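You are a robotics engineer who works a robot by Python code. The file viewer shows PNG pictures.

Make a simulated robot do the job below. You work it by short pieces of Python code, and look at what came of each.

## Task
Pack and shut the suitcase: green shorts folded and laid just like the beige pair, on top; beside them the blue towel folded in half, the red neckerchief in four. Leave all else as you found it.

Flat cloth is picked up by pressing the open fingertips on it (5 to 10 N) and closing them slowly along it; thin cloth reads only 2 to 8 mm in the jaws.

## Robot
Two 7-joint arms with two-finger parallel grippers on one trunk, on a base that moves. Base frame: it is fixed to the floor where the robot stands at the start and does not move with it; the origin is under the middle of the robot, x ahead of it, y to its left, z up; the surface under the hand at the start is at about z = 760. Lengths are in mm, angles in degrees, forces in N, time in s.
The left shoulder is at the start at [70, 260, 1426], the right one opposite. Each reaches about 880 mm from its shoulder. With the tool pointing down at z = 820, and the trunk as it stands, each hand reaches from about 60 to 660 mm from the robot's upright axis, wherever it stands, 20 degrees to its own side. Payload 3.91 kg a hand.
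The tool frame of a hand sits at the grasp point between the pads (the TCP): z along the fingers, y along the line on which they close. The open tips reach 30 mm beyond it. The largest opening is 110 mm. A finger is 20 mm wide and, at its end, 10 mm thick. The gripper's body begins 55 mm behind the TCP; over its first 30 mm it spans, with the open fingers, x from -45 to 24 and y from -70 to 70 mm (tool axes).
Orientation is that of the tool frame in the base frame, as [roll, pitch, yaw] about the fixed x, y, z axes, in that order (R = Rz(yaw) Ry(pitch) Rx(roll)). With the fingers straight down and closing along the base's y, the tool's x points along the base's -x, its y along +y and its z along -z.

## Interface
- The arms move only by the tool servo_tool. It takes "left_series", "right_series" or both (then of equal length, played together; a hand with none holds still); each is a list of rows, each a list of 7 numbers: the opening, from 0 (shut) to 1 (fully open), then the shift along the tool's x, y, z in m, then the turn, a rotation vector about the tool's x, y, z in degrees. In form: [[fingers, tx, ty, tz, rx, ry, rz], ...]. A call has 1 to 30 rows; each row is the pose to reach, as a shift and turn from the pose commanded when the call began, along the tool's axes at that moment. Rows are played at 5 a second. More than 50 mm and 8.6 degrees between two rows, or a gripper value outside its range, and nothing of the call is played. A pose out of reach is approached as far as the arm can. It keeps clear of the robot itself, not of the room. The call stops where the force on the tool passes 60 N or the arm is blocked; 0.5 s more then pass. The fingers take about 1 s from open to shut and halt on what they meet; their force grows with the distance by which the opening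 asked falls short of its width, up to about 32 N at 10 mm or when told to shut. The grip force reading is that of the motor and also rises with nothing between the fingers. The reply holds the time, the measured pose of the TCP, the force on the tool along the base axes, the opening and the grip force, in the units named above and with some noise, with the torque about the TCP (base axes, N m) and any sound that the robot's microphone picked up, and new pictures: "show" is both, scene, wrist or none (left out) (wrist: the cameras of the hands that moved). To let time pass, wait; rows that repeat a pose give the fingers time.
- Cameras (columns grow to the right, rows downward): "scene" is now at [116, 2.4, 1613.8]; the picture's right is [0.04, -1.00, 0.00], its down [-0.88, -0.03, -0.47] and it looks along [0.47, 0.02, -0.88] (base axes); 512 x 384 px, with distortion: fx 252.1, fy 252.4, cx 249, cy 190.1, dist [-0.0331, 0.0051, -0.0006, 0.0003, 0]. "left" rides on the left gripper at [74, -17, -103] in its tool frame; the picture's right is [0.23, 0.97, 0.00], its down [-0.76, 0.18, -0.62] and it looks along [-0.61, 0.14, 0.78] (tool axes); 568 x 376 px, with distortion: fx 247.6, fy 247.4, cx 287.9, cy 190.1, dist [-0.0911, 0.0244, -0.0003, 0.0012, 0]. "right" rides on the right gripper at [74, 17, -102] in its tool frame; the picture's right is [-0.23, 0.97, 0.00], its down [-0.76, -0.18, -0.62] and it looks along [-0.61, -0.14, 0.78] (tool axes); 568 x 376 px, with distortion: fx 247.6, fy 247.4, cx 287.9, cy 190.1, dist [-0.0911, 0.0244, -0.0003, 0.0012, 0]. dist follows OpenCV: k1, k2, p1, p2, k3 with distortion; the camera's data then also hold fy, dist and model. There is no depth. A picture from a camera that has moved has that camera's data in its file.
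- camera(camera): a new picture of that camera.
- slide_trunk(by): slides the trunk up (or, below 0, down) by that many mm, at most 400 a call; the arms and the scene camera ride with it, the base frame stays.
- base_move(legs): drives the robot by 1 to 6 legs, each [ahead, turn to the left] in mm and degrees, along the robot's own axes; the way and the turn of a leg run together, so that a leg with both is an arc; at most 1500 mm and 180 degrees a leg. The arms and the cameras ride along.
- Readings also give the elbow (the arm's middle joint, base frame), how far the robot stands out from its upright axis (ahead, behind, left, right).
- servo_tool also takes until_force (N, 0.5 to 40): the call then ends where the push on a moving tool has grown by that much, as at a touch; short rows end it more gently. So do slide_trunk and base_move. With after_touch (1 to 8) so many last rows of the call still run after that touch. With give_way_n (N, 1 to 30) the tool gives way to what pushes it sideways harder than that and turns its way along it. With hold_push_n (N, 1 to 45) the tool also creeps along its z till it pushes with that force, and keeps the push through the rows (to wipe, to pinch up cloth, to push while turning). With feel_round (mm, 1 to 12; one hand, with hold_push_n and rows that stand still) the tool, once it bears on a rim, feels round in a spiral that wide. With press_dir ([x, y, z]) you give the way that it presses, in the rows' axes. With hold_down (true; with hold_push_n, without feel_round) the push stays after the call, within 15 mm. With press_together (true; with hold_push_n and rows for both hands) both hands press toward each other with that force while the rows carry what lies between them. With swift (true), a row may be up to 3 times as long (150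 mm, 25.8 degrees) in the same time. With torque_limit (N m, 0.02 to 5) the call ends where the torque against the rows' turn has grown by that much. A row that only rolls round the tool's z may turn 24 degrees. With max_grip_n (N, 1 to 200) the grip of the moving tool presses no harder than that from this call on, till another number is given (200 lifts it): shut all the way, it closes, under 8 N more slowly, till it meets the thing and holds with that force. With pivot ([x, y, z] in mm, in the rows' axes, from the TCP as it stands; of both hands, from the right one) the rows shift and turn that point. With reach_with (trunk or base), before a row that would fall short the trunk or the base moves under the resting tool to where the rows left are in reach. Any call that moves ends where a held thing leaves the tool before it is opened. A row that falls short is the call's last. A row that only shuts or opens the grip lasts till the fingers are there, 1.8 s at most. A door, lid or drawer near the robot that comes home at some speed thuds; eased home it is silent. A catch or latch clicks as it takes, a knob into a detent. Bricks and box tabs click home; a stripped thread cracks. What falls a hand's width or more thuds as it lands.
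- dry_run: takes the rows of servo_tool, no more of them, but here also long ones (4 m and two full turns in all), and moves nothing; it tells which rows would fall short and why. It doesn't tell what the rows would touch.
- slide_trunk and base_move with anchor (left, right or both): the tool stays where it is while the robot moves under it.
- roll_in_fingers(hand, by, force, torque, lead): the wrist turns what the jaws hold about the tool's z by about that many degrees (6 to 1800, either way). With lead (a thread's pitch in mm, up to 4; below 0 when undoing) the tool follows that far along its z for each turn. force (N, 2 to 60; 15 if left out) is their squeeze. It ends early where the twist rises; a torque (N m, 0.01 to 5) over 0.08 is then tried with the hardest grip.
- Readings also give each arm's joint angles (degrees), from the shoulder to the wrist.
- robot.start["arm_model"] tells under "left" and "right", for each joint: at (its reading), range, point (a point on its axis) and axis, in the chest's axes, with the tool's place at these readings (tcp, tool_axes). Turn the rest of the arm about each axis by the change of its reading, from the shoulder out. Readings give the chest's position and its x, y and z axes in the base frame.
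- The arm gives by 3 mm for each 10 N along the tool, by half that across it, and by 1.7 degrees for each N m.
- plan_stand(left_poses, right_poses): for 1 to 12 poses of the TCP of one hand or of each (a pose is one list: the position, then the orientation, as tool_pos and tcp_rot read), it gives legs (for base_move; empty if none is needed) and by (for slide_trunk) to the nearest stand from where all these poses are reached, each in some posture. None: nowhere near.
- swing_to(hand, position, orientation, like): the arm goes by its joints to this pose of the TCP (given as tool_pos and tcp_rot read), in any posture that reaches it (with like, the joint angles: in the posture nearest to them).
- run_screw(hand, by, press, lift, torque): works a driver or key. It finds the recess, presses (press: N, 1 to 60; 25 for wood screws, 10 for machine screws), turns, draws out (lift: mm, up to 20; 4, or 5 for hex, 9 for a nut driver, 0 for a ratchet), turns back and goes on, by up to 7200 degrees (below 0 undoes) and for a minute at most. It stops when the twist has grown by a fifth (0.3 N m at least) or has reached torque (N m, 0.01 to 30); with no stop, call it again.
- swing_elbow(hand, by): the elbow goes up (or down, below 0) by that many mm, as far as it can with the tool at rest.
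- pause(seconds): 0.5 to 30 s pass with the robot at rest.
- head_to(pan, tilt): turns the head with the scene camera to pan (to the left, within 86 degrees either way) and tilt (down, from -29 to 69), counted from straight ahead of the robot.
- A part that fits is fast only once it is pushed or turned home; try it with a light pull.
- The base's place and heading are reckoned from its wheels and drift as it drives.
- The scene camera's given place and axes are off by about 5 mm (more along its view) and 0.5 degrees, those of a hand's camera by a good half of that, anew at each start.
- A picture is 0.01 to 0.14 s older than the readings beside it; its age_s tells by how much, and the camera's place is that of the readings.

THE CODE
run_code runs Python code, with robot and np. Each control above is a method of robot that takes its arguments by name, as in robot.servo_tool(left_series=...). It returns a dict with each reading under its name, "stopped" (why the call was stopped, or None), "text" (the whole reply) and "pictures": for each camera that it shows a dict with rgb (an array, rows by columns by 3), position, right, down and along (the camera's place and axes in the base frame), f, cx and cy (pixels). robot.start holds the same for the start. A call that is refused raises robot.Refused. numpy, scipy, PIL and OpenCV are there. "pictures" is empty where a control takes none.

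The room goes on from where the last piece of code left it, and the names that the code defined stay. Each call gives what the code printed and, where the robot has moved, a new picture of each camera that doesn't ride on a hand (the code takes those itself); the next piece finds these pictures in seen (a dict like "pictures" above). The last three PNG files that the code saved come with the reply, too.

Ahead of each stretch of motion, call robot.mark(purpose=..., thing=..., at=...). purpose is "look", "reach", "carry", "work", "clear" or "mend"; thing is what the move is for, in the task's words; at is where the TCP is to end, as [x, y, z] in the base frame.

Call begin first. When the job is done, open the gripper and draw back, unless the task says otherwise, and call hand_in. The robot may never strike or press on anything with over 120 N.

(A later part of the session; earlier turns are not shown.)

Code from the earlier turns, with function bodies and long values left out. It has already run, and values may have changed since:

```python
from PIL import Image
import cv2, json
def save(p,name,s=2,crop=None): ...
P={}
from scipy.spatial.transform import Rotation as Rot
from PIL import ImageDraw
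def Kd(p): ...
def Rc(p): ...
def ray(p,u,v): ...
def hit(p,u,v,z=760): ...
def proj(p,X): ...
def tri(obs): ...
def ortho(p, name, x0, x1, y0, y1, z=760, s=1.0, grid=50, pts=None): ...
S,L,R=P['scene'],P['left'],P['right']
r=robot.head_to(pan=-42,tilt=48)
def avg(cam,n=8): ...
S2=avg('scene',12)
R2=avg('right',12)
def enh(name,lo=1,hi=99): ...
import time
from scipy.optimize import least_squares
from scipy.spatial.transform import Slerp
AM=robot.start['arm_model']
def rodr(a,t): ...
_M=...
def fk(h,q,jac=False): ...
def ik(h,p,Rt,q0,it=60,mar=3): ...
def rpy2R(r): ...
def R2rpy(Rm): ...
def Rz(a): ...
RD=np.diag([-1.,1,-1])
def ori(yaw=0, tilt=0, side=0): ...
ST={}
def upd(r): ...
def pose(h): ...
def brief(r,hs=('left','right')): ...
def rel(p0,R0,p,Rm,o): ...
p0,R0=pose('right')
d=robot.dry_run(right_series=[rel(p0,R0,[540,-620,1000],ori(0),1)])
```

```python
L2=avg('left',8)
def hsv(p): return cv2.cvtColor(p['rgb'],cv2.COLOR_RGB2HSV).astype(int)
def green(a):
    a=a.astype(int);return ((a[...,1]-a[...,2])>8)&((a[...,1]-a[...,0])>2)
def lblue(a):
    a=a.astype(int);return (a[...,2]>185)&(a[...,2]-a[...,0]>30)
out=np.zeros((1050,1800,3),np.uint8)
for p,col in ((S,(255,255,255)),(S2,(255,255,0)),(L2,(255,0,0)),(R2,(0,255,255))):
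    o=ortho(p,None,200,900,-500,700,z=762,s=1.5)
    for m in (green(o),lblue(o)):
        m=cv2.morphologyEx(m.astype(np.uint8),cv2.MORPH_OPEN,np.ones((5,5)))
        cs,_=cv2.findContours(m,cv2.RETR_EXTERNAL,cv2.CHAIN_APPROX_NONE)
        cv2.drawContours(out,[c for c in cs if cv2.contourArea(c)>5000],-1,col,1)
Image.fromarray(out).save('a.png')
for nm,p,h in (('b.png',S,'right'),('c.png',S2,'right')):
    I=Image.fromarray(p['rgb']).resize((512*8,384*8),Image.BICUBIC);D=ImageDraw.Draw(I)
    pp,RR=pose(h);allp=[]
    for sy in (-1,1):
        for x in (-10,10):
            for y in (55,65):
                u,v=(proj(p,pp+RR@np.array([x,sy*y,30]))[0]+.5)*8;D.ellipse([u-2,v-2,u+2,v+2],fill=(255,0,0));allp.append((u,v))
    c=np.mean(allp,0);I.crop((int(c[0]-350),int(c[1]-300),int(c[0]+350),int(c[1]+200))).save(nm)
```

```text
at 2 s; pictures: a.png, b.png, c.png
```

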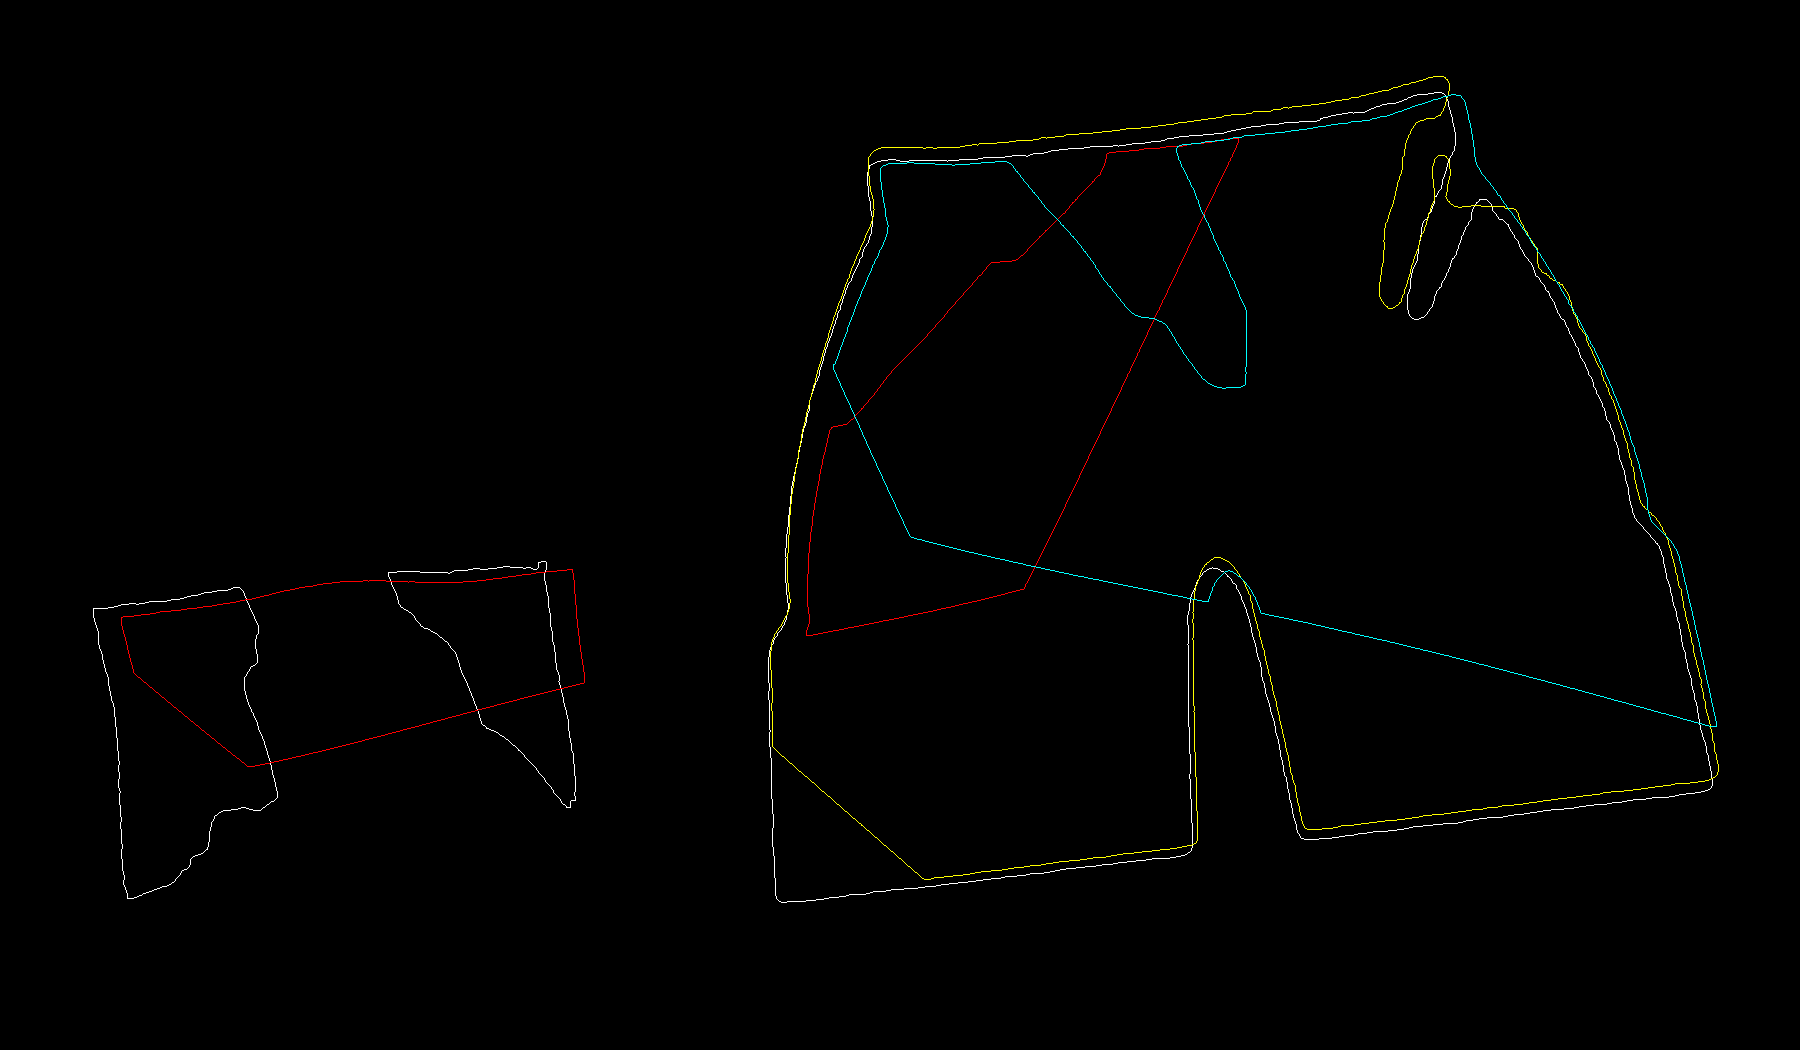

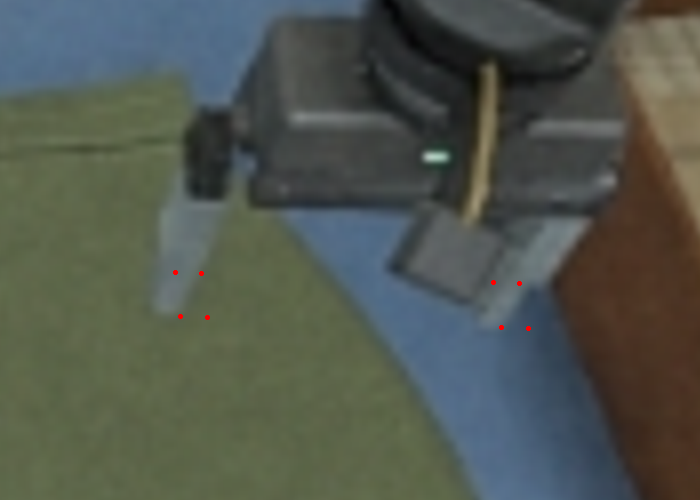

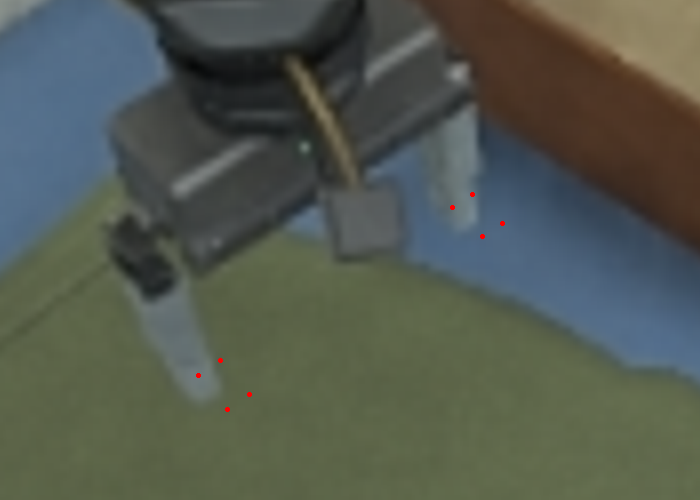

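```python
def corr(p,x):
    q=dict(p);Rm=Rc(p);Rn=Rot.from_rotvec(x[3:6],degrees=True).as_matrix().T@Rm
    q['position']=np.array(p['position'])+Rm.T@x[:3];q['right'],q['down'],q['along']=Rn;return q
cams={'w':(S,0),'y':(S2,0),'r':(L2,1),'c':(R2,2)}
F=[dict(w=(93,608),r=(121,617)),dict(w=(545,564),r=(573,569)),dict(w=(868,161),y=(869,148),c=(880,162)),dict(w=(1447,91),y=(1448,74),c=(1464,93)),
dict(w=(1213,568),y=(1217,557),c=(1229,570)),dict(w=(1714,789),y=(1720,778)),dict(w=(1301,840),y=(1305,831)),dict(w=(1193,854),y=(1197,845)),dict(w=(1662,548),y=(1666,535),c=(1677,551))]
obs=[[(k,proj(cams[k][0],[900-v/1.5,700-u/1.5,762])[0]) for k,(u,v) in f.items()] for f in F]
pp,RR=pose('right');tipsX=[pp+RR@np.array([10,55,30]),pp+RR@np.array([10,-65,30])]
tipobs=[(S,tipsX[0],proj(S,tipsX[0])[0]+[-3.1,-.6]),(S,tipsX[1],proj(S,tipsX[1])[0]+[-3.0,-.5]),(S2,tipsX[0],proj(S2,tipsX[0])[0]+[-3.7,0])]
def res(x):
    cs={k:corr(p,x[6*i:6*i+6]) for k,(p,i) in cams.items()};z=x[18];o=[]
    for f in obs:
        hs=np.array([hit(cs[k],*uv,z)[:2] for k,uv in f]);o+=list(((hs-hs.mean(0))/1.2).ravel())
    for p,X,uv in tipobs:o+=list((proj(corr(p,x[:6]),X)[0]-uv)/0.6)
    o+=list(x[:18]/np.array([4,4,6,.5,.5,.5]+[2.5,2.5,3,.3,.3,.3]*2));o.append((z-762)/4)
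    return np.array(o)
sol=least_squares(res,np.r_[np.zeros(18),762]);print(sol.x.round(2),sol.fun.round(1))
CAL={'scene':sol.x[:6],'left':sol.x[6:12],'right':sol.x[12:18]}
def cam(c,n=4): return corr(avg(c,n),CAL[c])
Sc,S2c,Lc,Rcc=corr(S,CAL['scene']),corr(S2,CAL['scene']),corr(L2,CAL['left']),corr(R2,CAL['right'])
def oh(u,v): return hit(Sc,*proj(S,[900-v/1.5,700-u/1.5,762])[0],762)[:2]
G={k:oh(*v) for k,v in dict(wl=(868,161),wr=(1447,91),cr=(1213,568),hro=(1714,789),hri=(1301,840),hli=(1193,854),hlo=(777,904),tfl=(93,608),tfr=(545,564)).items()}
for k in G:print(k,G[k].round(1))
ortho(Sc,'a.png',200,1000,-1000,750,z=762,s=0.9)
```

```text
[ 1.9900e+00  2.4000e-01  3.6700e+00 -1.1000e-01  6.0000e-01 -6.0000e-02
  1.6500e+00  6.0000e-01  1.8900e+00 -7.0000e-02 -4.0000e-02  1.5000e-01
  6.1000e-01 -1.2000e-01 -2.5000e-01  2.0000e-02 -1.7000e-01 -1.8000e-01
  7.6507e+02] [ 0.4 -0.2 -0.4  0.2 -0.3  0.5  0.3 -0.5 -0.3 -0.1  0.3 -0.5  0.   0.6
 -0.1 -0.4  0.4  0.8 -0.3 -0.4 -0.2  0.7 -0.2 -0.1  0.3 -0.6  0.2  0.1
 -0.2 -0.1  0.3  0.2 -0.3 -0.2  0.2  0.2 -0.2 -0.2  0.  -0.5 -0.1  0.2
  0.   0.3  0.   0.1 -0.3  0.1 -0.1 -0.6  0.5  0.1  0.6 -0.2  1.2 -0.1
  0.7  0.2  0.6 -0.2 -0.1  0.5  0.2 -0.  -0.1  0.1 -0.6 -0.6  0.8]
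wl [789.  107.7]
wr [ 837.  -277.2]
cr [ 519.8 -120.1]
hro [ 372.7 -454.3]
hri [ 339.1 -178.1]
hli [ 329.8 -106.1]
hlo [297.1 170. ]
tfl [492.9 618.9]
tfr [522.1 322.1]
at 2 s; pictures: a.png
```

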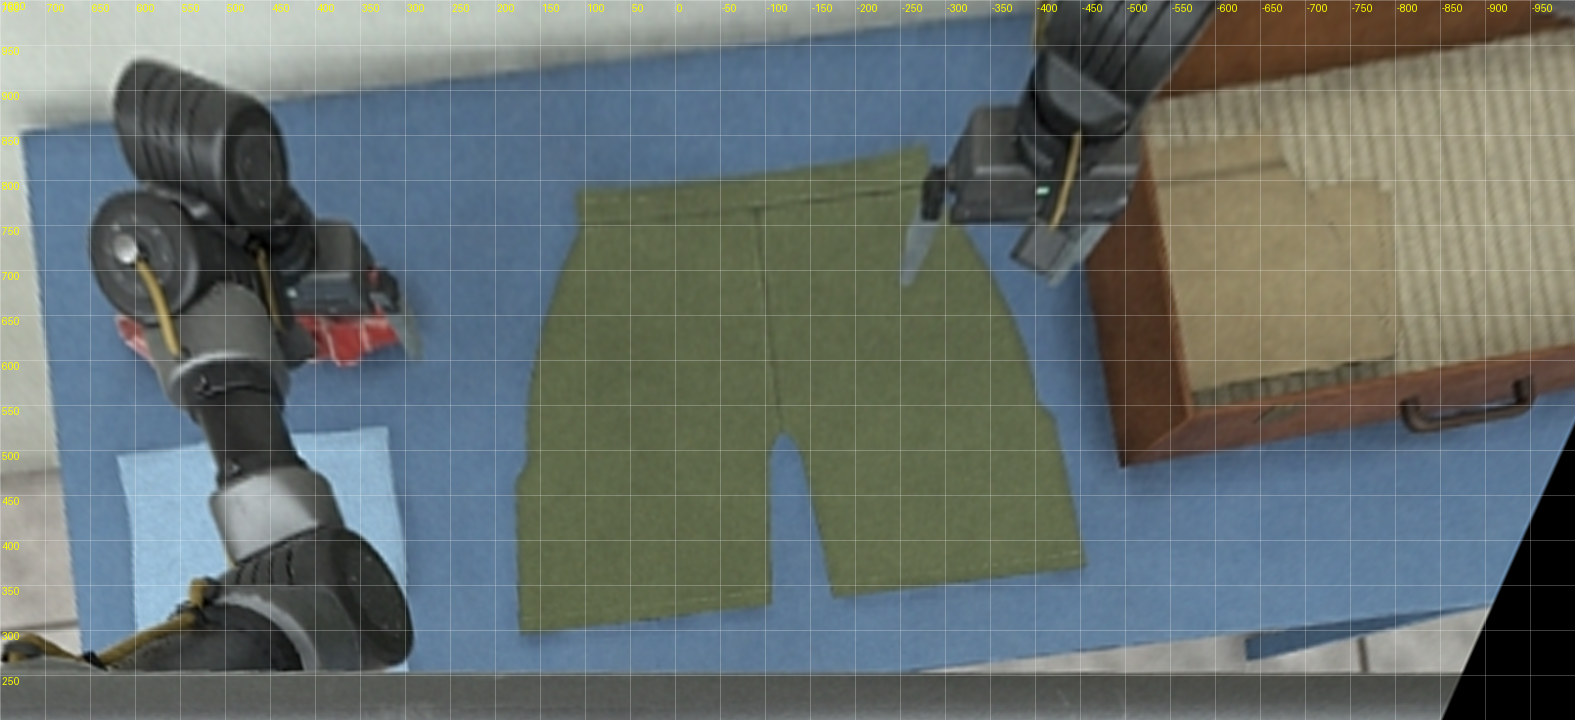

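```python
TZ=760.
ang=7.0;U=np.array([np.cos(np.radians(ang)),np.sin(np.radians(ang)),0]);V=np.array([-U[1],U[0],0]);O=np.array([519.8,-120.1,0])
def W(u,v,z): return O+u*U+v*V+np.array([0,0,z])
def uv(p): d=np.array([p[0],p[1],0])-O;return np.array([d@U,d@V])
for k in G:print(k,uv(G[k]).round())
m=green(ortho(Sc,None,200,900,-500,700,z=762,s=1.5)).astype(np.uint8)
cs,_=cv2.findContours(cv2.morphologyEx(m,cv2.MORPH_OPEN,np.ones((5,5))),cv2.RETR_EXTERNAL,cv2.CHAIN_APPROX_NONE);c=max(cs,key=cv2.contourArea)[:,0]
C=np.array([uv([900-b/1.5,700-a/1.5]) for a,b in c])
print([(u,round(C[np.abs(C[:,0]-u)<2,1].max()),round(C[np.abs(C[:,0]-u)<2,1].min())) for u in range(-180,291,30)])
def tochest(p,Rt,b): # b=(x,y,heading,chest z)
    Rb=Rz(b[2]);return Rb.T@(np.array(p)-np.array([b[0],b[1],b[3]])),Rb.T@Rt
def segd(a,b,c,d):
    t=np.linspace(0,1,7)[:,None];A=a+(b-a)*t;B=c+(d-c)*t
    return np.linalg.norm(A[:,None]-B[None],axis=2).min()
def caps(h,q):
    p,Rt,pts=fk(h,q)
    return [(pts[1],pts[3],62),(pts[3],pts[4],52),(pts[4],pts[5],55),(pts[5],p-Rt[:,2]*100,45),(p-Rt[:,2]*75-Rt[:,1]*50,p-Rt[:,2]*75+Rt[:,1]*50,35),(p-Rt[:,2]*60,p+Rt[:,2]*20,22)]
def armgap(ql,qr): return min(segd(a,b,c,d)-r-s for a,b,r in caps('left',ql) for c,d,s in caps('right',qr))
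def bodygap(h,q):
    o=1e9
    for a,b,r in caps(h,q)[1:]:
        X=a+(b-a)*np.linspace(0,1,6)[:,None];d=np.maximum(np.abs(X-[0,0,-200])-[135,190,270],0);o=min(o,np.linalg.norm(d,axis=1).min()-r)
    return o
def lowz(h,q): return min(min(a[2],b[2])-r for a,b,r in caps(h,q)[:3])
rng=np.random.default_rng(0)
def sols(h,p,Rt,n=14):
    out=[];m=_M[h]
    for i in range(n):
        q0=np.array([rng.uniform(20,120),rng.uniform(0,80),rng.uniform(-120,60),rng.uniform(30,100),0,0,rng.uniform(-150,150)])
        q,e=ik(h,p,Rt,q0,40)
        if e<1:out.append(q)
    return out
t=time.time()
for cz in (1250,1150):
  for psi in (-10,-25,-40):
    b=(2,3,psi,cz);print(b)
    for nm,h,p,Rs in (('Ls','left',W(262,182,790),[ori(ang-90,t_) for t_ in (0,25,45)]),('Le','left',W(262,-182,800),[ori(ang-90,0),ori(ang-90,30),ori(ang-90,50),ori(ang-60,45),ori(ang-45,45),ori(ang-45,60)]),
       ('Rs','right',W(-160,300,790),[ori(ang+90,t_) for t_ in (-20,0,25,45)]),('Re','right',W(-160,-300,800),[ori(ang+90,t_) for t_ in (0,40,60)])):
        o=[]
        for Rt in Rs:
            s=sols(h,*tochest(p,Rt,b),6);o.append((len(s),round(max([bodygap(h,q) for q in s],default=-999))))
        print('  ',nm,o)
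print(time.time()-t)
```

```text
wl [295. 193.]
wr [ 296. -195.]
cr [-0. -0.]
hro [-187. -314.]
hri [-186.  -35.]
hli [-187.   37.]
hlo [-186.  315.]
tfl [ 63. 737.]
tfr [ 56. 439.]
[(-180, 316, -313), (-150, 313, -311), (-120, 310, -308), (-90, 307, -305), (-60, 305, -302), (-30, 302, -299), (0, 286, -284), (30, 283, -280), (60, 278, -276), (90, 271, -267), (120, 260, -259), (150, 249, -248), (180, 235, -234), (210, 221, -218), (240, 203, -186), (270, 196, -196)]
(2, 3, -10, 1250)
   Ls [(0, -999), (0, -999), (0, -999)]
   Le [(0, -999), (0, -999), (0, -999), (0, -999), (0, -999), (0, -999)]
   Rs [(0, -999), (0, -999), (3, 82), (4, 88)]
   Re [(6, 306), (6, 339), (6, 328)]
(2, 3, -25, 1250)
   Ls [(6, 277), (6, 305), (5, 313)]
   Le [(0, -999), (0, -999), (0, -999), (0, -999), (0, -999), (0, -999)]
   Rs [(0, -999), (0, -999), (0, -999), (5, 44)]
   Re [(3, 295), (2, 279), (6, 268)]
(2, 3, -40, 1250)
   Ls [(5, 340), (6, 360), (6, 362)]
   Le [(0, -999), (0, -999), (0, -999), (5, 269), (5, 266), (5, 191)]
   Rs [(0, -999), (0, -999), (0, -999), (0, -999)]
   Re [(4, 257), (0, -999), (0, -999)]
(2, 3, -10, 1150)
   Ls [(3, 260), (5, 283), (4, 293)]
   Le [(0, -999), (0, -999), (0, -999), (0, -999), (0, -999), (0, -999)]
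   Rs [(0, -999), (0, -999), (6, 82), (5, 88)]
   Re [(5, 306), (6, 343), (4, 340)]
(2, 3, -25, 1150)
   Ls [(6, 304), (6, 332), (5, 331)]
   Le [(0, -999), (0, -999), (0, -999), (0, -999), (5, 239), (6, 246)]
   Rs [(0, -999), (0, -999), (0, -999), (6, 44)]
   Re [(4, 308), (4, 312), (5, 287)]
(2, 3, -40, 1150)
   Ls [(2, 354), (3, 368), (5, 379)]
   Le [(0, -999), (4, 277), (6, 292), (5, 307), (5, 298), (6, 295)]
   Rs [(0, -999), (0, -999), (0, -999), (0, -999)]
   Re [(2, 270), (4, 270), (4, 247)]
4.663350820541382
at 2 s; pictures: none, as the robot has not moved
```

```python
def marg(h,q): r_=_M[h]['rng'];return float(np.min(np.minimum(q-r_[:,0],r_[:,1]-q)))
def tip2tcp(tip,Rt): return np.array(tip,float)-Rt[:,2]*30
def show(nm,h,tip,Rt,b,n=14,k=3):
    s=sols(h,*tochest(tip2tcp(tip,Rt),Rt,b),n);s.sort(key=lambda q:-marg(h,q))
    print(nm,len(s),[(q.round().astype(int).tolist(),round(marg(h,q)),round(bodygap(h,q)),round(lowz(h,q)+b[3])) for q in s[:k]]);return s
for psi in (-8,-15):
  b=(2,3,psi,1170);print(b)
  for t_ in (0,25):
    a=show('Ls yaw-90 t%d'%t_,'left',W(255,185,760),ori(ang-90,t_),b,k=2)
  for t_ in (15,30,40):
    c=show('Rs yaw-90 t%d'%t_,'right',W(-150,298,760),ori(ang-90,-t_),b,k=2)
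    c2=show('Rs yaw+90 t%d'%t_,'right',W(-150,298,760),ori(ang+90,t_),b,k=2)
    if a and (c or c2): print('   gap',max(armgap(x,y) for x in a[:4] for y in (c or c2)[:4]))
for psi in (-45,-55):
  b=(2,3,psi,1170);print(b)
  for t_ in (0,15,30): show('Le t%d'%t_,'left',W(245,-185,772),ori(ang-90,t_),b,k=2)
  for t_ in (0,30,50): show('Re t%d'%t_,'right',W(-140,-298,772),ori(ang-90-20,-t_),b,k=2)
```

```text
(2, 3, -8, 1170)
Ls yaw-90 t0 4 [([69, -7, 0, 11, 16, -80, -84], 9, 245, 925), ([69, -3, -4, 10, -16, -79, -55], 8, 251, 925)]
Ls yaw-90 t25 13 [([81, 8, -125, 24, -41, 46, 55], 22, 270, 904), ([80, 5, -124, 17, -46, 48, 49], 15, 263, 904)]
Rs yaw-90 t15 7 [([66, -20, -90, 85, -80, -23, -95], 3, 97, 917), ([66, -20, -90, 85, -80, -23, -95], 3, 97, 917)]
Rs yaw+90 t15 9 [([66, -20, -90, 85, -80, -23, 85], 3, 97, 917), ([65, -20, -90, 85, -80, -23, 85], 3, 97, 917)]
   gap 52.337266937682074
Rs yaw-90 t30 4 [([63, -8, -91, 95, -63, -23, -104], 15, 103, 896), ([81, -13, -114, 98, -38, -13, -91], 10, 103, 896)]
Rs yaw+90 t30 9 [([60, -9, -87, 94, -67, -25, 74], 14, 103, 896), ([70, -9, -99, 96, -55, -19, 81], 14, 103, 896)]
   gap 131.1610326053264
Rs yaw-90 t40 9 [([58, -2, -89, 98, -53, -22, -114], 21, 107, 874), ([51, -2, -80, 97, -62, -26, -119], 21, 107, 873)]
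Rs yaw+90 t40 12 [([58, -2, -89, 98, -53, -22, 66], 21, 107, 874), ([61, -2, -94, 98, -49, -20, 68], 21, 107, 874)]
   gap 170.45435471706543
(2, 3, -15, 1170)
Ls yaw-90 t0 13 [([60, 6, 4, 30, -49, -91, -27], 24, 246, 924), ([63, 8, -1, 24, -54, -85, -20], 22, 256, 925)]
Ls yaw-90 t25 14 [([82, 26, -111, 45, -47, 29, 52], 36, 301, 905), ([84, 26, -116, 47, -43, 31, 55], 31, 302, 904)]
Rs yaw-90 t15 0 []
Rs yaw+90 t15 0 []
Rs yaw-90 t30 5 [([64, -15, -93, 89, -62, -18, -109], 8, 85, 896), ([55, -15, -82, 87, -72, -26, -115], 8, 85, 896)]
Rs yaw+90 t30 10 [([61, -15, -90, 88, -65, -20, 70], 8, 85, 896), ([56, -15, -83, 87, -72, -25, 66], 8, 85, 896)]
   gap 170.76244104055212
Rs yaw-90 t40 8 [([49, -9, -78, 90, -65, -24, -125], 14, 90, 871), ([48, -9, -77, 90, -66, -25, -125], 14, 90, 868)]
Rs yaw+90 t40 9 [([58, -8, -91, 92, -54, -17, 62], 15, 90, 874), ([63, -9, -96, 92, -48, -15, 65], 14, 90, 874)]
   gap 209.11447994449958
(2, 3, -45, 1170)
Le t0 0 []
Le t15 11 [([61, 5, 20, 31, 21, -82, -74], 28, 248, 929), ([60, 11, 15, 29, -27, -80, -29], 27, 258, 925)]
Le t30 13 [([77, 31, -94, 38, -48, 16, 64], 36, 305, 908), ([82, 31, -114, 44, -34, 23, 80], 33, 310, 908)]
Re t0 7 [([87, -9, -113, 48, -71, 12, -152], 13, 251, 937), ([41, -17, -20, 66, 4, -110, 80], 5, 141, 856)]
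Re t30 4 [([85, -2, -124, 42, -48, 49, -153], 19, 259, 908), ([82, -6, -116, 30, -63, 47, -168], 4, 251, 908)]
Re t50 7 [([77, -2, -133, 26, -21, 76, -139], 14, 249, 859), ([78, 0, -135, 30, -10, 75, -130], 12, 252, 859)]
(2, 3, -55, 1170)
Le t0 4 [([61, 22, 11, 25, -39, -89, -13], 23, 283, 937), ([62, 22, 10, 24, -40, -88, -12], 22, 285, 937)]
Le t15 13 [([56, 11, 23, 43, 53, -89, -105], 26, 247, 924), ([82, 38, -102, 39, -60, 15, 68], 24, 321, 929)]
Le t30 13 [([76, 52, -96, 59, -42, 11, 73], 42, 342, 908), ([81, 51, -107, 61, -36, 14, 79], 40, 344, 907)]
Re t0 0 []
Re t30 0 []
Re t50 0 []
at 2 s; pictures: none, as the robot has not moved
```

```python
from scipy.interpolate import PchipInterpolator, CubicSpline
def base(): b=ST['robot x, y, heading'];return (b[0],b[1],b[2],ST['chest position'][2])
def mkpath(ways,vmax=38,wmax=7.0,nmin=3,ease=True):
    """ways: {hand:[(pos,R,opening_mm),...]} equal lengths, start pose is prepended. -> {hand:[(pos,R,open)]}"""
    hs=list(ways);Wp={h:[(*pose(h),OPEN[h])]+[(np.array(p,float),Rm,o) for p,Rm,o in ways[h]] for h in hs};n=len(Wp[hs[0]])
    seg=[max(0.15,max(max(np.linalg.norm(Wp[h][i+1][0]-Wp[h][i][0])/vmax,np.degrees(Rot.from_matrix(Wp[h][i][1].T@Wp[h][i+1][1]).magnitude())/wmax) for h in hs)) for i in range(n-1)]
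    T=np.r_[0,np.cumsum(seg)];N=max(nmin,int(np.ceil(T[-1]*(1.2 if ease else 1))))
    while True:
        s=np.arange(1,N+1)/N
        if ease:
            g=np.linspace(0,1,401);a=min(0.4,2.5/N);v=np.minimum(1,np.minimum(g/a+.15,(1-g)/a+.15));c=np.r_[0,np.cumsum((v[1:]+v[:-1])/2)];s=np.interp(s,g,c/c[-1])
        t=np.clip(s*T[-1],0,T[-1]);out={};ok=True
        for h in hs:
            Pp=PchipInterpolator(T,np.array([w[0] for w in Wp[h]]))(t);Rr=Slerp(T,Rot.from_matrix([w[1] for w in Wp[h]]))(t).as_matrix();Oo=np.interp(t,T,[w[2] for w in Wp[h]])
            out[h]=list(zip(Pp,Rr,Oo));prev=Wp[h][0]
            for w in out[h]:
                if np.linalg.norm(w[0]-prev[0])>min(48,vmax*1.25) or np.degrees(Rot.from_matrix(prev[1].T@w[1]).magnitude())>8.3:ok=False
                prev=w
        if ok:return out
        N+=1
OPEN={'left':110,'right':110}
def torows(path,i0=0,i1=None,ref=None):
    return {h+'_series':[rel(*(ref[h] if ref else pose(h)),p,Rm,o/110) for p,Rm,o in path[h][i0:i1]] for h in path}
def dry(path):
    N=len(next(iter(path.values())));idx=sorted(set(np.linspace(0,N-1,min(N,30)).round().astype(int)))
    d=robot.dry_run(**torows({h:[path[h][i] for i in idx] for h in path}));return d['text']
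def play(path,quiet=False,**kw):
    N=len(next(iter(path.values())));k=int(np.ceil(N/30));m=int(np.ceil(N/k))
    for i in range(0,N,m):
        r=upd(robot.servo_tool(**torows(path,i,i+m),**kw))
        for h in path:OPEN[h]=path[h][min(N,i+m)-1][2]
        if r['stopped']:break
    if not quiet:
        brief(r,tuple(path));print('  rows',N,'err',{h:(pose(h)[0]-path[h][-1][0]).round(1).tolist() for h in path})
    return r
def go(ways,check=True,vmax=38,wmax=7,nmin=3,ease=True,**kw):
    path=mkpath(ways,vmax,wmax,nmin,ease)
    if check:
        t=dry(path)
        if 'every row is in reach' not in t: print('NOT MOVED:',t);return None
    return play(path,**kw)
# hypothetical: poses as they would be relative to the chest after turning -12 and lowering 255
def hyp(p,Rt,b):
    pc,Rr=tochest(p,Rt,b);c=base();return Rz(c[2])@pc+np.array([c[0],c[1],c[3]]),Rz(c[2])@Rr
b1=(2,3,-12,1170)
RL=ori(ang-90,35);RR_=ori(ang+90,30)
pl=hyp(tip2tcp(W(255,183,820),RL),RL,b1);pr=hyp(tip2tcp(W(-148,300,820),RR_),RR_,b1)
print(pl[0],pr[0])
print(dry(mkpath({'left':[(*pl,55)],'right':[(*pr,55)]})))
print(dry(mkpath({'left':[(*pl,55)]})));print(dry(mkpath({'right':[(*pr,55)]})))
```

```text
[ 709.65076788  263.90160348 1100.07456133] [ 301.09066488  212.15756634 1101.48076211]
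left hand would fall short: row 2, 3, 4, 5, 6, 7, 8, 9, 10, 11, 12, 13, 14, 15, 16, 17, 18, 19, 20 (row 2: the arm would meet the robot's body; short by 10.0 mm and 3.0 degrees; another posture of the arm reaches the last pose; with reach_with the robot looks for a place from which the rows are in reach)
right hand would fall short: row 19, 20 (row 19: the arm would meet the other arm; short by 20.0 mm and 4.0 degrees; the last pose is in reach with the trunk moved by -100.0 mm; with reach_with the robot looks for a place from which the rows are in reach)
left hand would fall short: row 2, 3, 4, 5, 6, 7, 8, 9, 10, 11, 12, 13, 14 (row 2: the arm would meet the robot's body; short by 13.0 mm and 4.0 degrees; another posture of the arm reaches the last pose; with reach_with the robot looks for a place from which the rows are in reach)
right hand would fall short: row 19, 20 (row 19: the arm would meet the other arm; short by 16.0 mm and 3.0 degrees; the last pose is in reach with the trunk moved by -100.0 mm; with reach_with the robot looks for a place from which the rows are in reach)
at 2 s; pictures: scene
```

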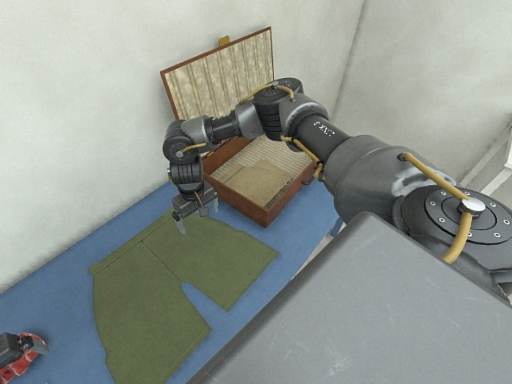

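```python
robot.mark(purpose='reach',thing='green shorts (left waist corner)',at=list(map(float,tip2tcp(W(255,183,762),RL))))
upd(robot.head_to(pan=3,tilt=60))
r=upd(robot.base_move(legs=[[0,-12]]));brief(r);print(r['stands out'])
b=base();b1=(b[0],b[1],b[2],1170)
pl=hyp(tip2tcp(W(255,183,830),RL),RL,b1)
s=sols('left',*tochest(*pl,b),30);s.sort(key=lambda q:-marg('left',q));print([q.round() for q in s[:4]])
r=upd(robot.swing_to(hand='left',position=pl[0].tolist(),orientation=R2rpy(pl[1]).tolist(),like=[82,26,-111,45,-47,29,52]));brief(r)
pr=hyp(tip2tcp(W(-148,300,830),RR_),RR_,b1)
print(dry(mkpath({'right':[(*pr,55)]})))
save(cam('scene'),'a.png',2.5);save(cam('left'),'b.png',2)
```

```text
t 4.8 stopped None base [-3.7, -0.7, -11.4] chest z 1425.5
  left [576.8, 188.0, 936.8] [-179.9, 0.0, 168.4] F [0.2, 0.2, 0.1] open 110.0 0.1 q [21.8, -3.4, 21.0, 83.2, -40.3, -106.5, 20.7] elb [283.0, 196.0, 1085.0]
  right [484.0, -354.3, 1014.9] [-180.0, 0.0, 168.3] F [0.0, 0.6, 0.1] open 110.0 0.1 q [80.4, 29.6, -103.6, 84.4, -70.9, -6.5, 144.7] elb [314.0, -495.0, 1361.0]
[610.0, 280.0, 380.0, 500.0]
[array([  88.,   27., -113.,   48.,  -41.,   38.,   56.]), array([  84.,   25., -100.,   41.,  -54.,   33.,   44.]), array([  84.,   25., -100.,   41.,  -54.,   33.,   43.]), array([ 83.,  25., -97.,  39., -57.,  32.,  41.])]
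t 8.9 stopped None base [-3.7, -0.7, -11.4] chest z 1425.0
  left [748.9, 109.8, 1109.7] [-179.9, 35.0, 97.1] F [-0.3, -0.8, 0.2] open 110.0 0.0 q [85.5, 27.7, -104.7, 47.2, -48.6, 33.7, 49.7] elb [492.0, 317.0, 1390.0]
  right [484.0, -354.9, 1014.7] [-180.0, 0.0, 168.3] F [0.0, 0.2, 0.4] open 110.0 0.0 q [80.4, 29.6, -103.6, 84.4, -70.9, -6.5, 144.7] elb [314.0, -495.0, 1361.0]
every row is in reach
at 9 s; pictures: scene, a.png, b.png
```

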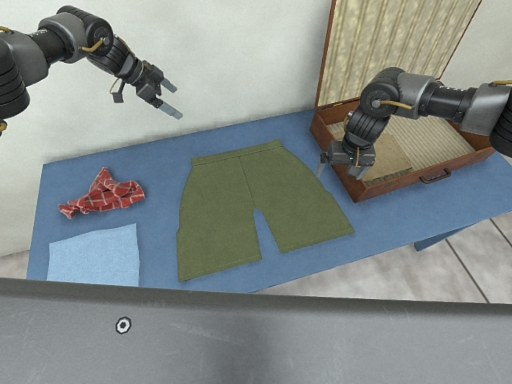

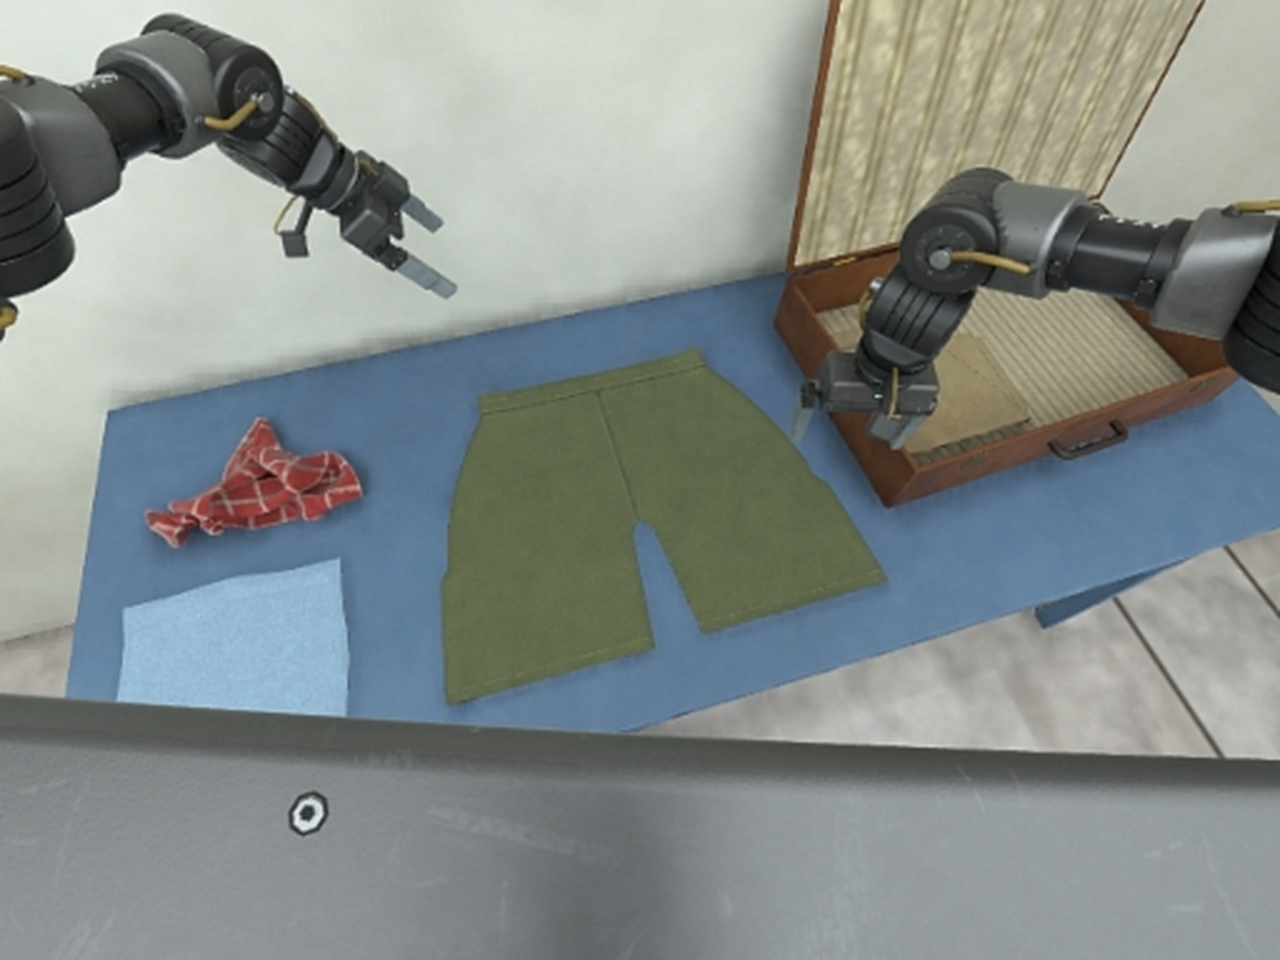

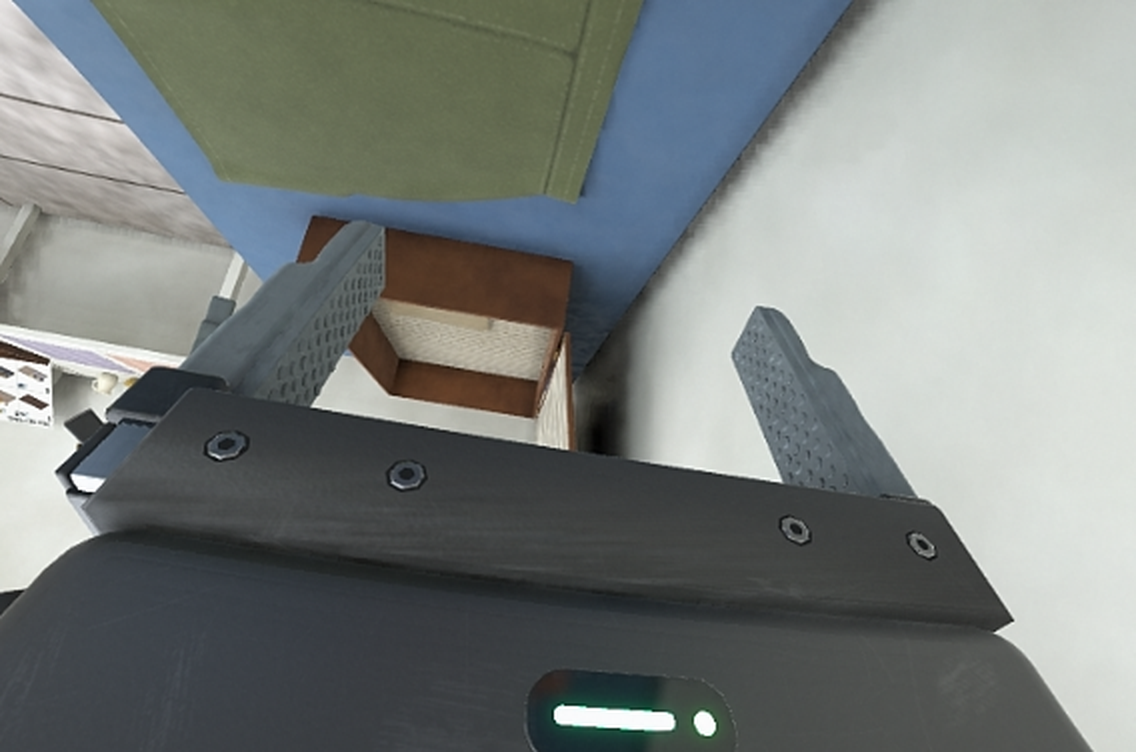

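```python
S3=cam('scene',12);L3=cam('left',6);R3=cam('right',6)
ortho(S3,'a.png',150,1050,-1300,750,z=762,s=0.85,pts=list(G.values()))
ortho(R3,'b.png',450,950,-1000,-400,z=778,s=1.8)
robot.mark(purpose='reach',thing='green shorts (left hem corner)',at=list(map(float,tip2tcp(W(-148,300,762),RR_))))
r=go({'right':[(*pr,55)],'left':[(*pose('left'),55)]})
save(cam('right'),'c.png',2)
```

```text
t 13.2 stopped None base [-3.7, -0.7, -11.4] chest z 1425.6
  right [337.5, 145.4, 1111.6] [-179.9, 30.0, -82.9] F [0.6, 0.3, 0.0] open 55.1 0.0 q [80.9, -14.6, -98.1, 98.5, -55.1, -10.6, 89.1] elb [387.0, -218.0, 1365.0]
  left [749.1, 110.2, 1110.3] [179.9, 35.1, 97.0] F [-0.2, -0.2, 0.3] open 55.1 0.1 q [85.4, 27.7, -104.5, 47.3, -48.6, 33.5, 49.6] elb [491.0, 317.0, 1390.0]
  # left joints allow a turn about the tool's z of: [260.0, -160.0]
  # right joints allow a turn about the tool's z of: [90.0, -270.0]
  rows 20 err {'right': [-0.7, 0.7, 0.6], 'left': [0.2, 0.4, 0.6]}
at 13 s; pictures: scene, a.png, b.png, c.png
```

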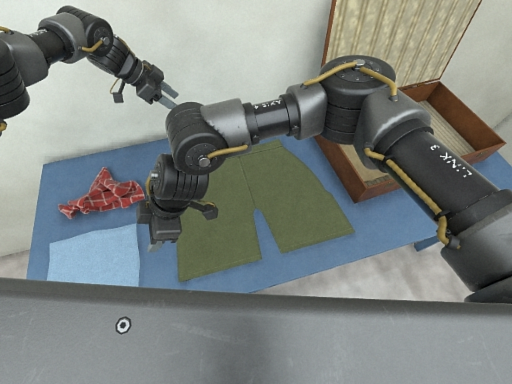

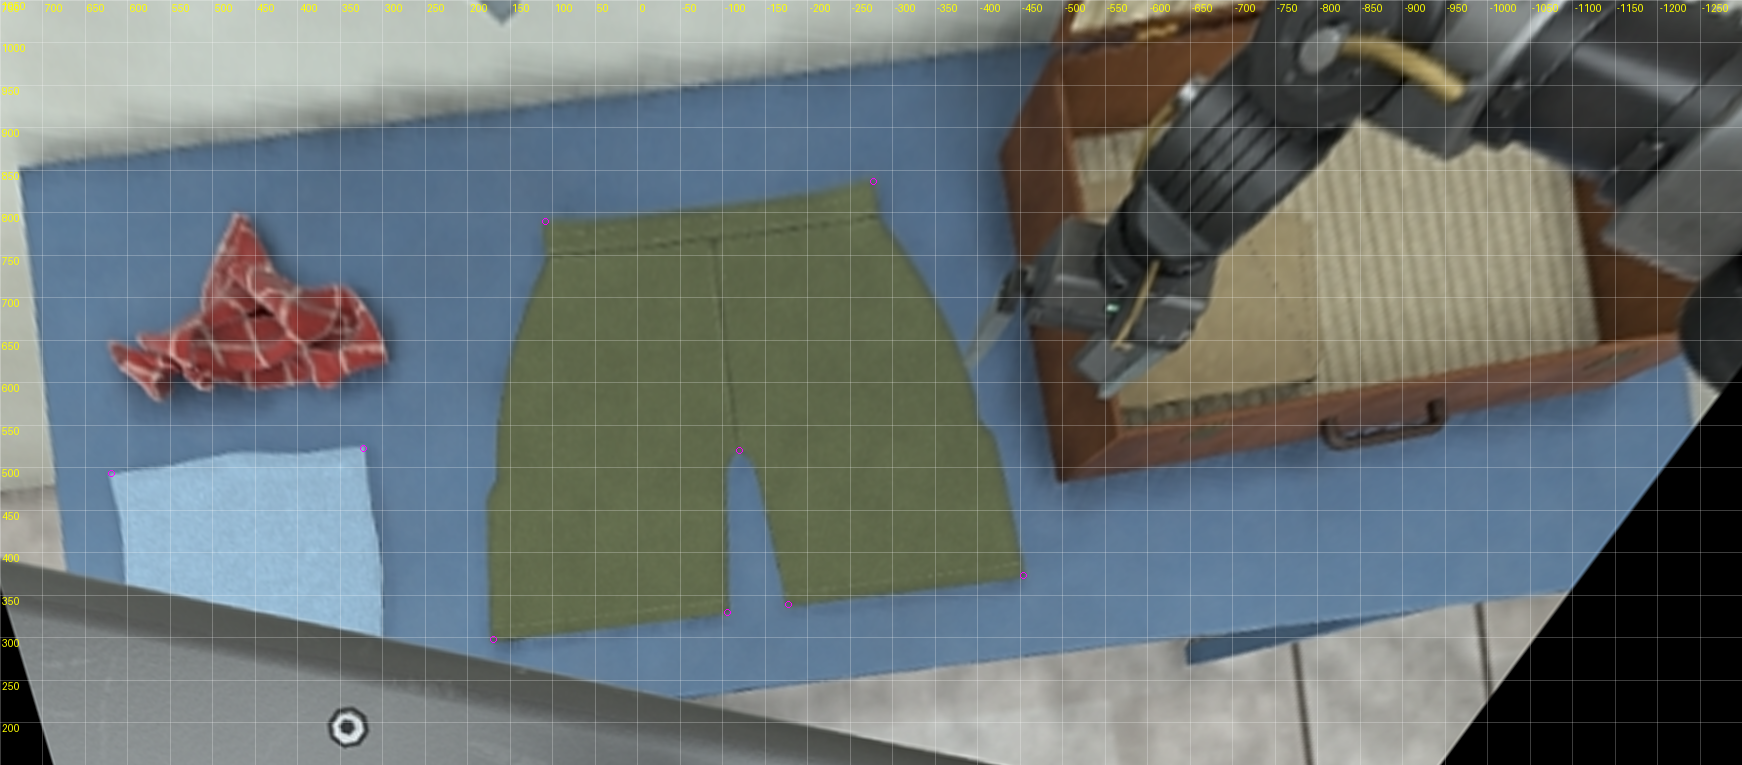

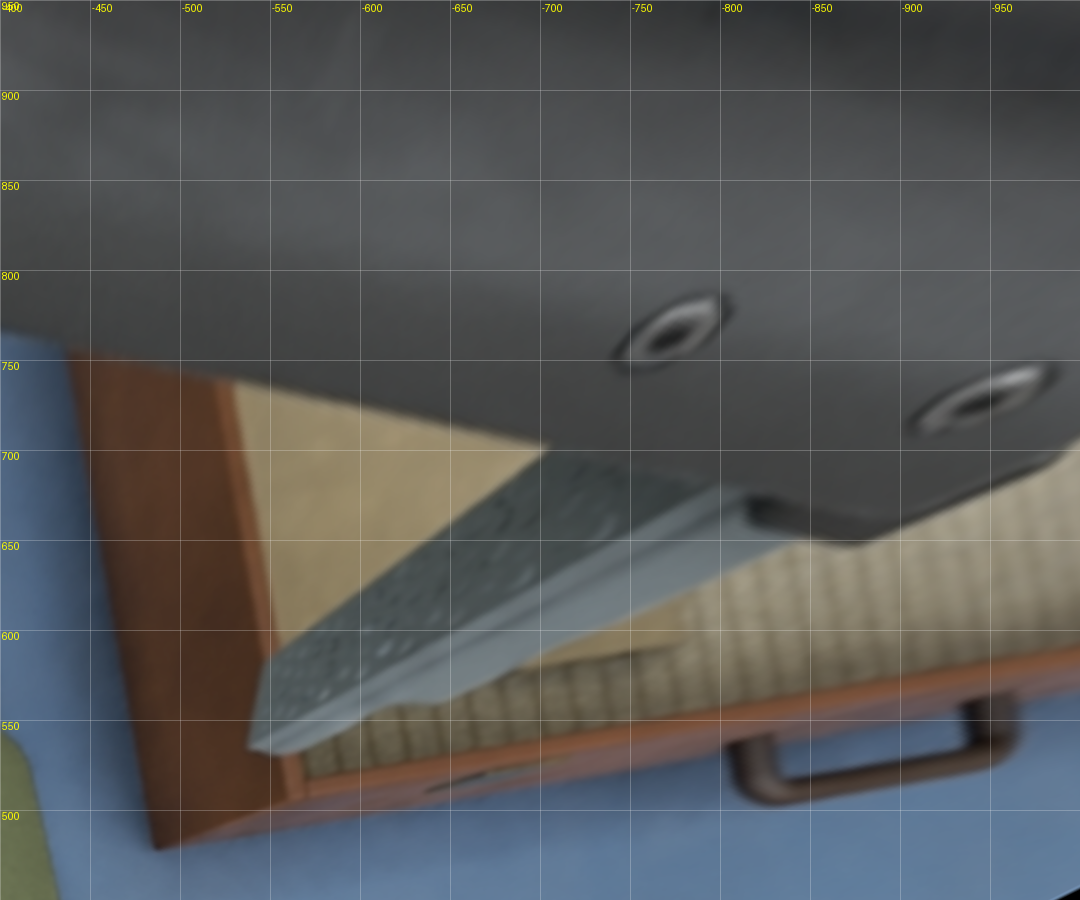

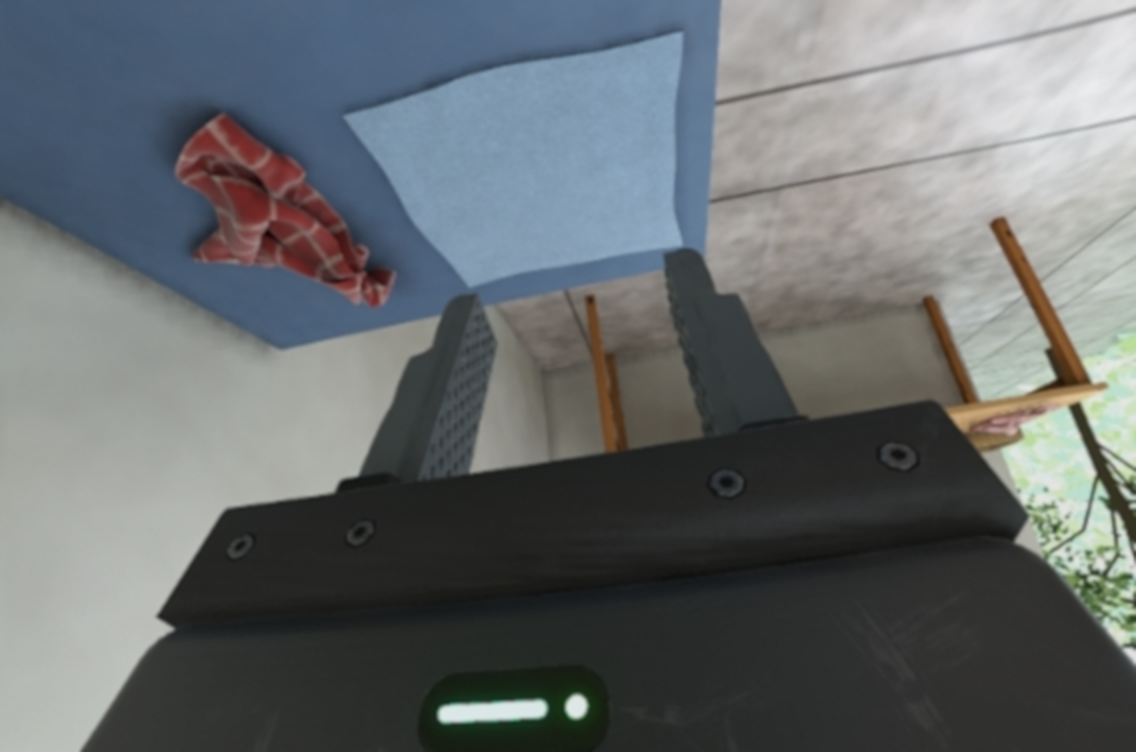

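```python
R4=cam('right',6)
r=upd(robot.slide_trunk(by=-255));brief(r)
Ls_=cam('left');Rs_=cam('right')
def marks(p,name,X,s=2):
    I=Image.fromarray(p['rgb']).resize((int(p['rgb'].shape[1]*s),int(p['rgb'].shape[0]*s)),Image.LANCZOS);D=ImageDraw.Draw(I)
    for i,(u,v) in enumerate((proj(p,X)+.5)*s):D.ellipse([u-3,v-3,u+3,v+3],outline=(255,0,255));D.text((u+5,v),str(i),fill=(255,255,0))
    I.save(name)
GX=[np.r_[G[k],762] for k in G]
marks(Ls_,'a.png',GX);marks(Rs_,'b.png',GX)
ortho(R4,'c.png',150,850,250,750,z=762,s=1.4)
```

```text
t 17.4 stopped None base [-3.7, -0.7, -11.4] chest z 1170.8
  left [748.2, 109.7, 855.7] [179.9, 35.1, 97.0] F [-0.4, -0.8, 0.0] open 55.1 0.1 q [85.9, 28.0, -106.0, 48.3, -47.1, 33.9, 51.1] elb [491.0, 319.0, 1137.0]
  right [337.4, 144.5, 857.1] [-179.9, 30.0, -83.0] F [0.2, 0.4, 0.5] open 55.1 0.1 q [81.3, -14.5, -98.4, 98.7, -54.6, -10.5, 89.4] elb [388.0, -218.0, 1112.0]
at 17 s; pictures: scene, a.png, b.png, c.png
```

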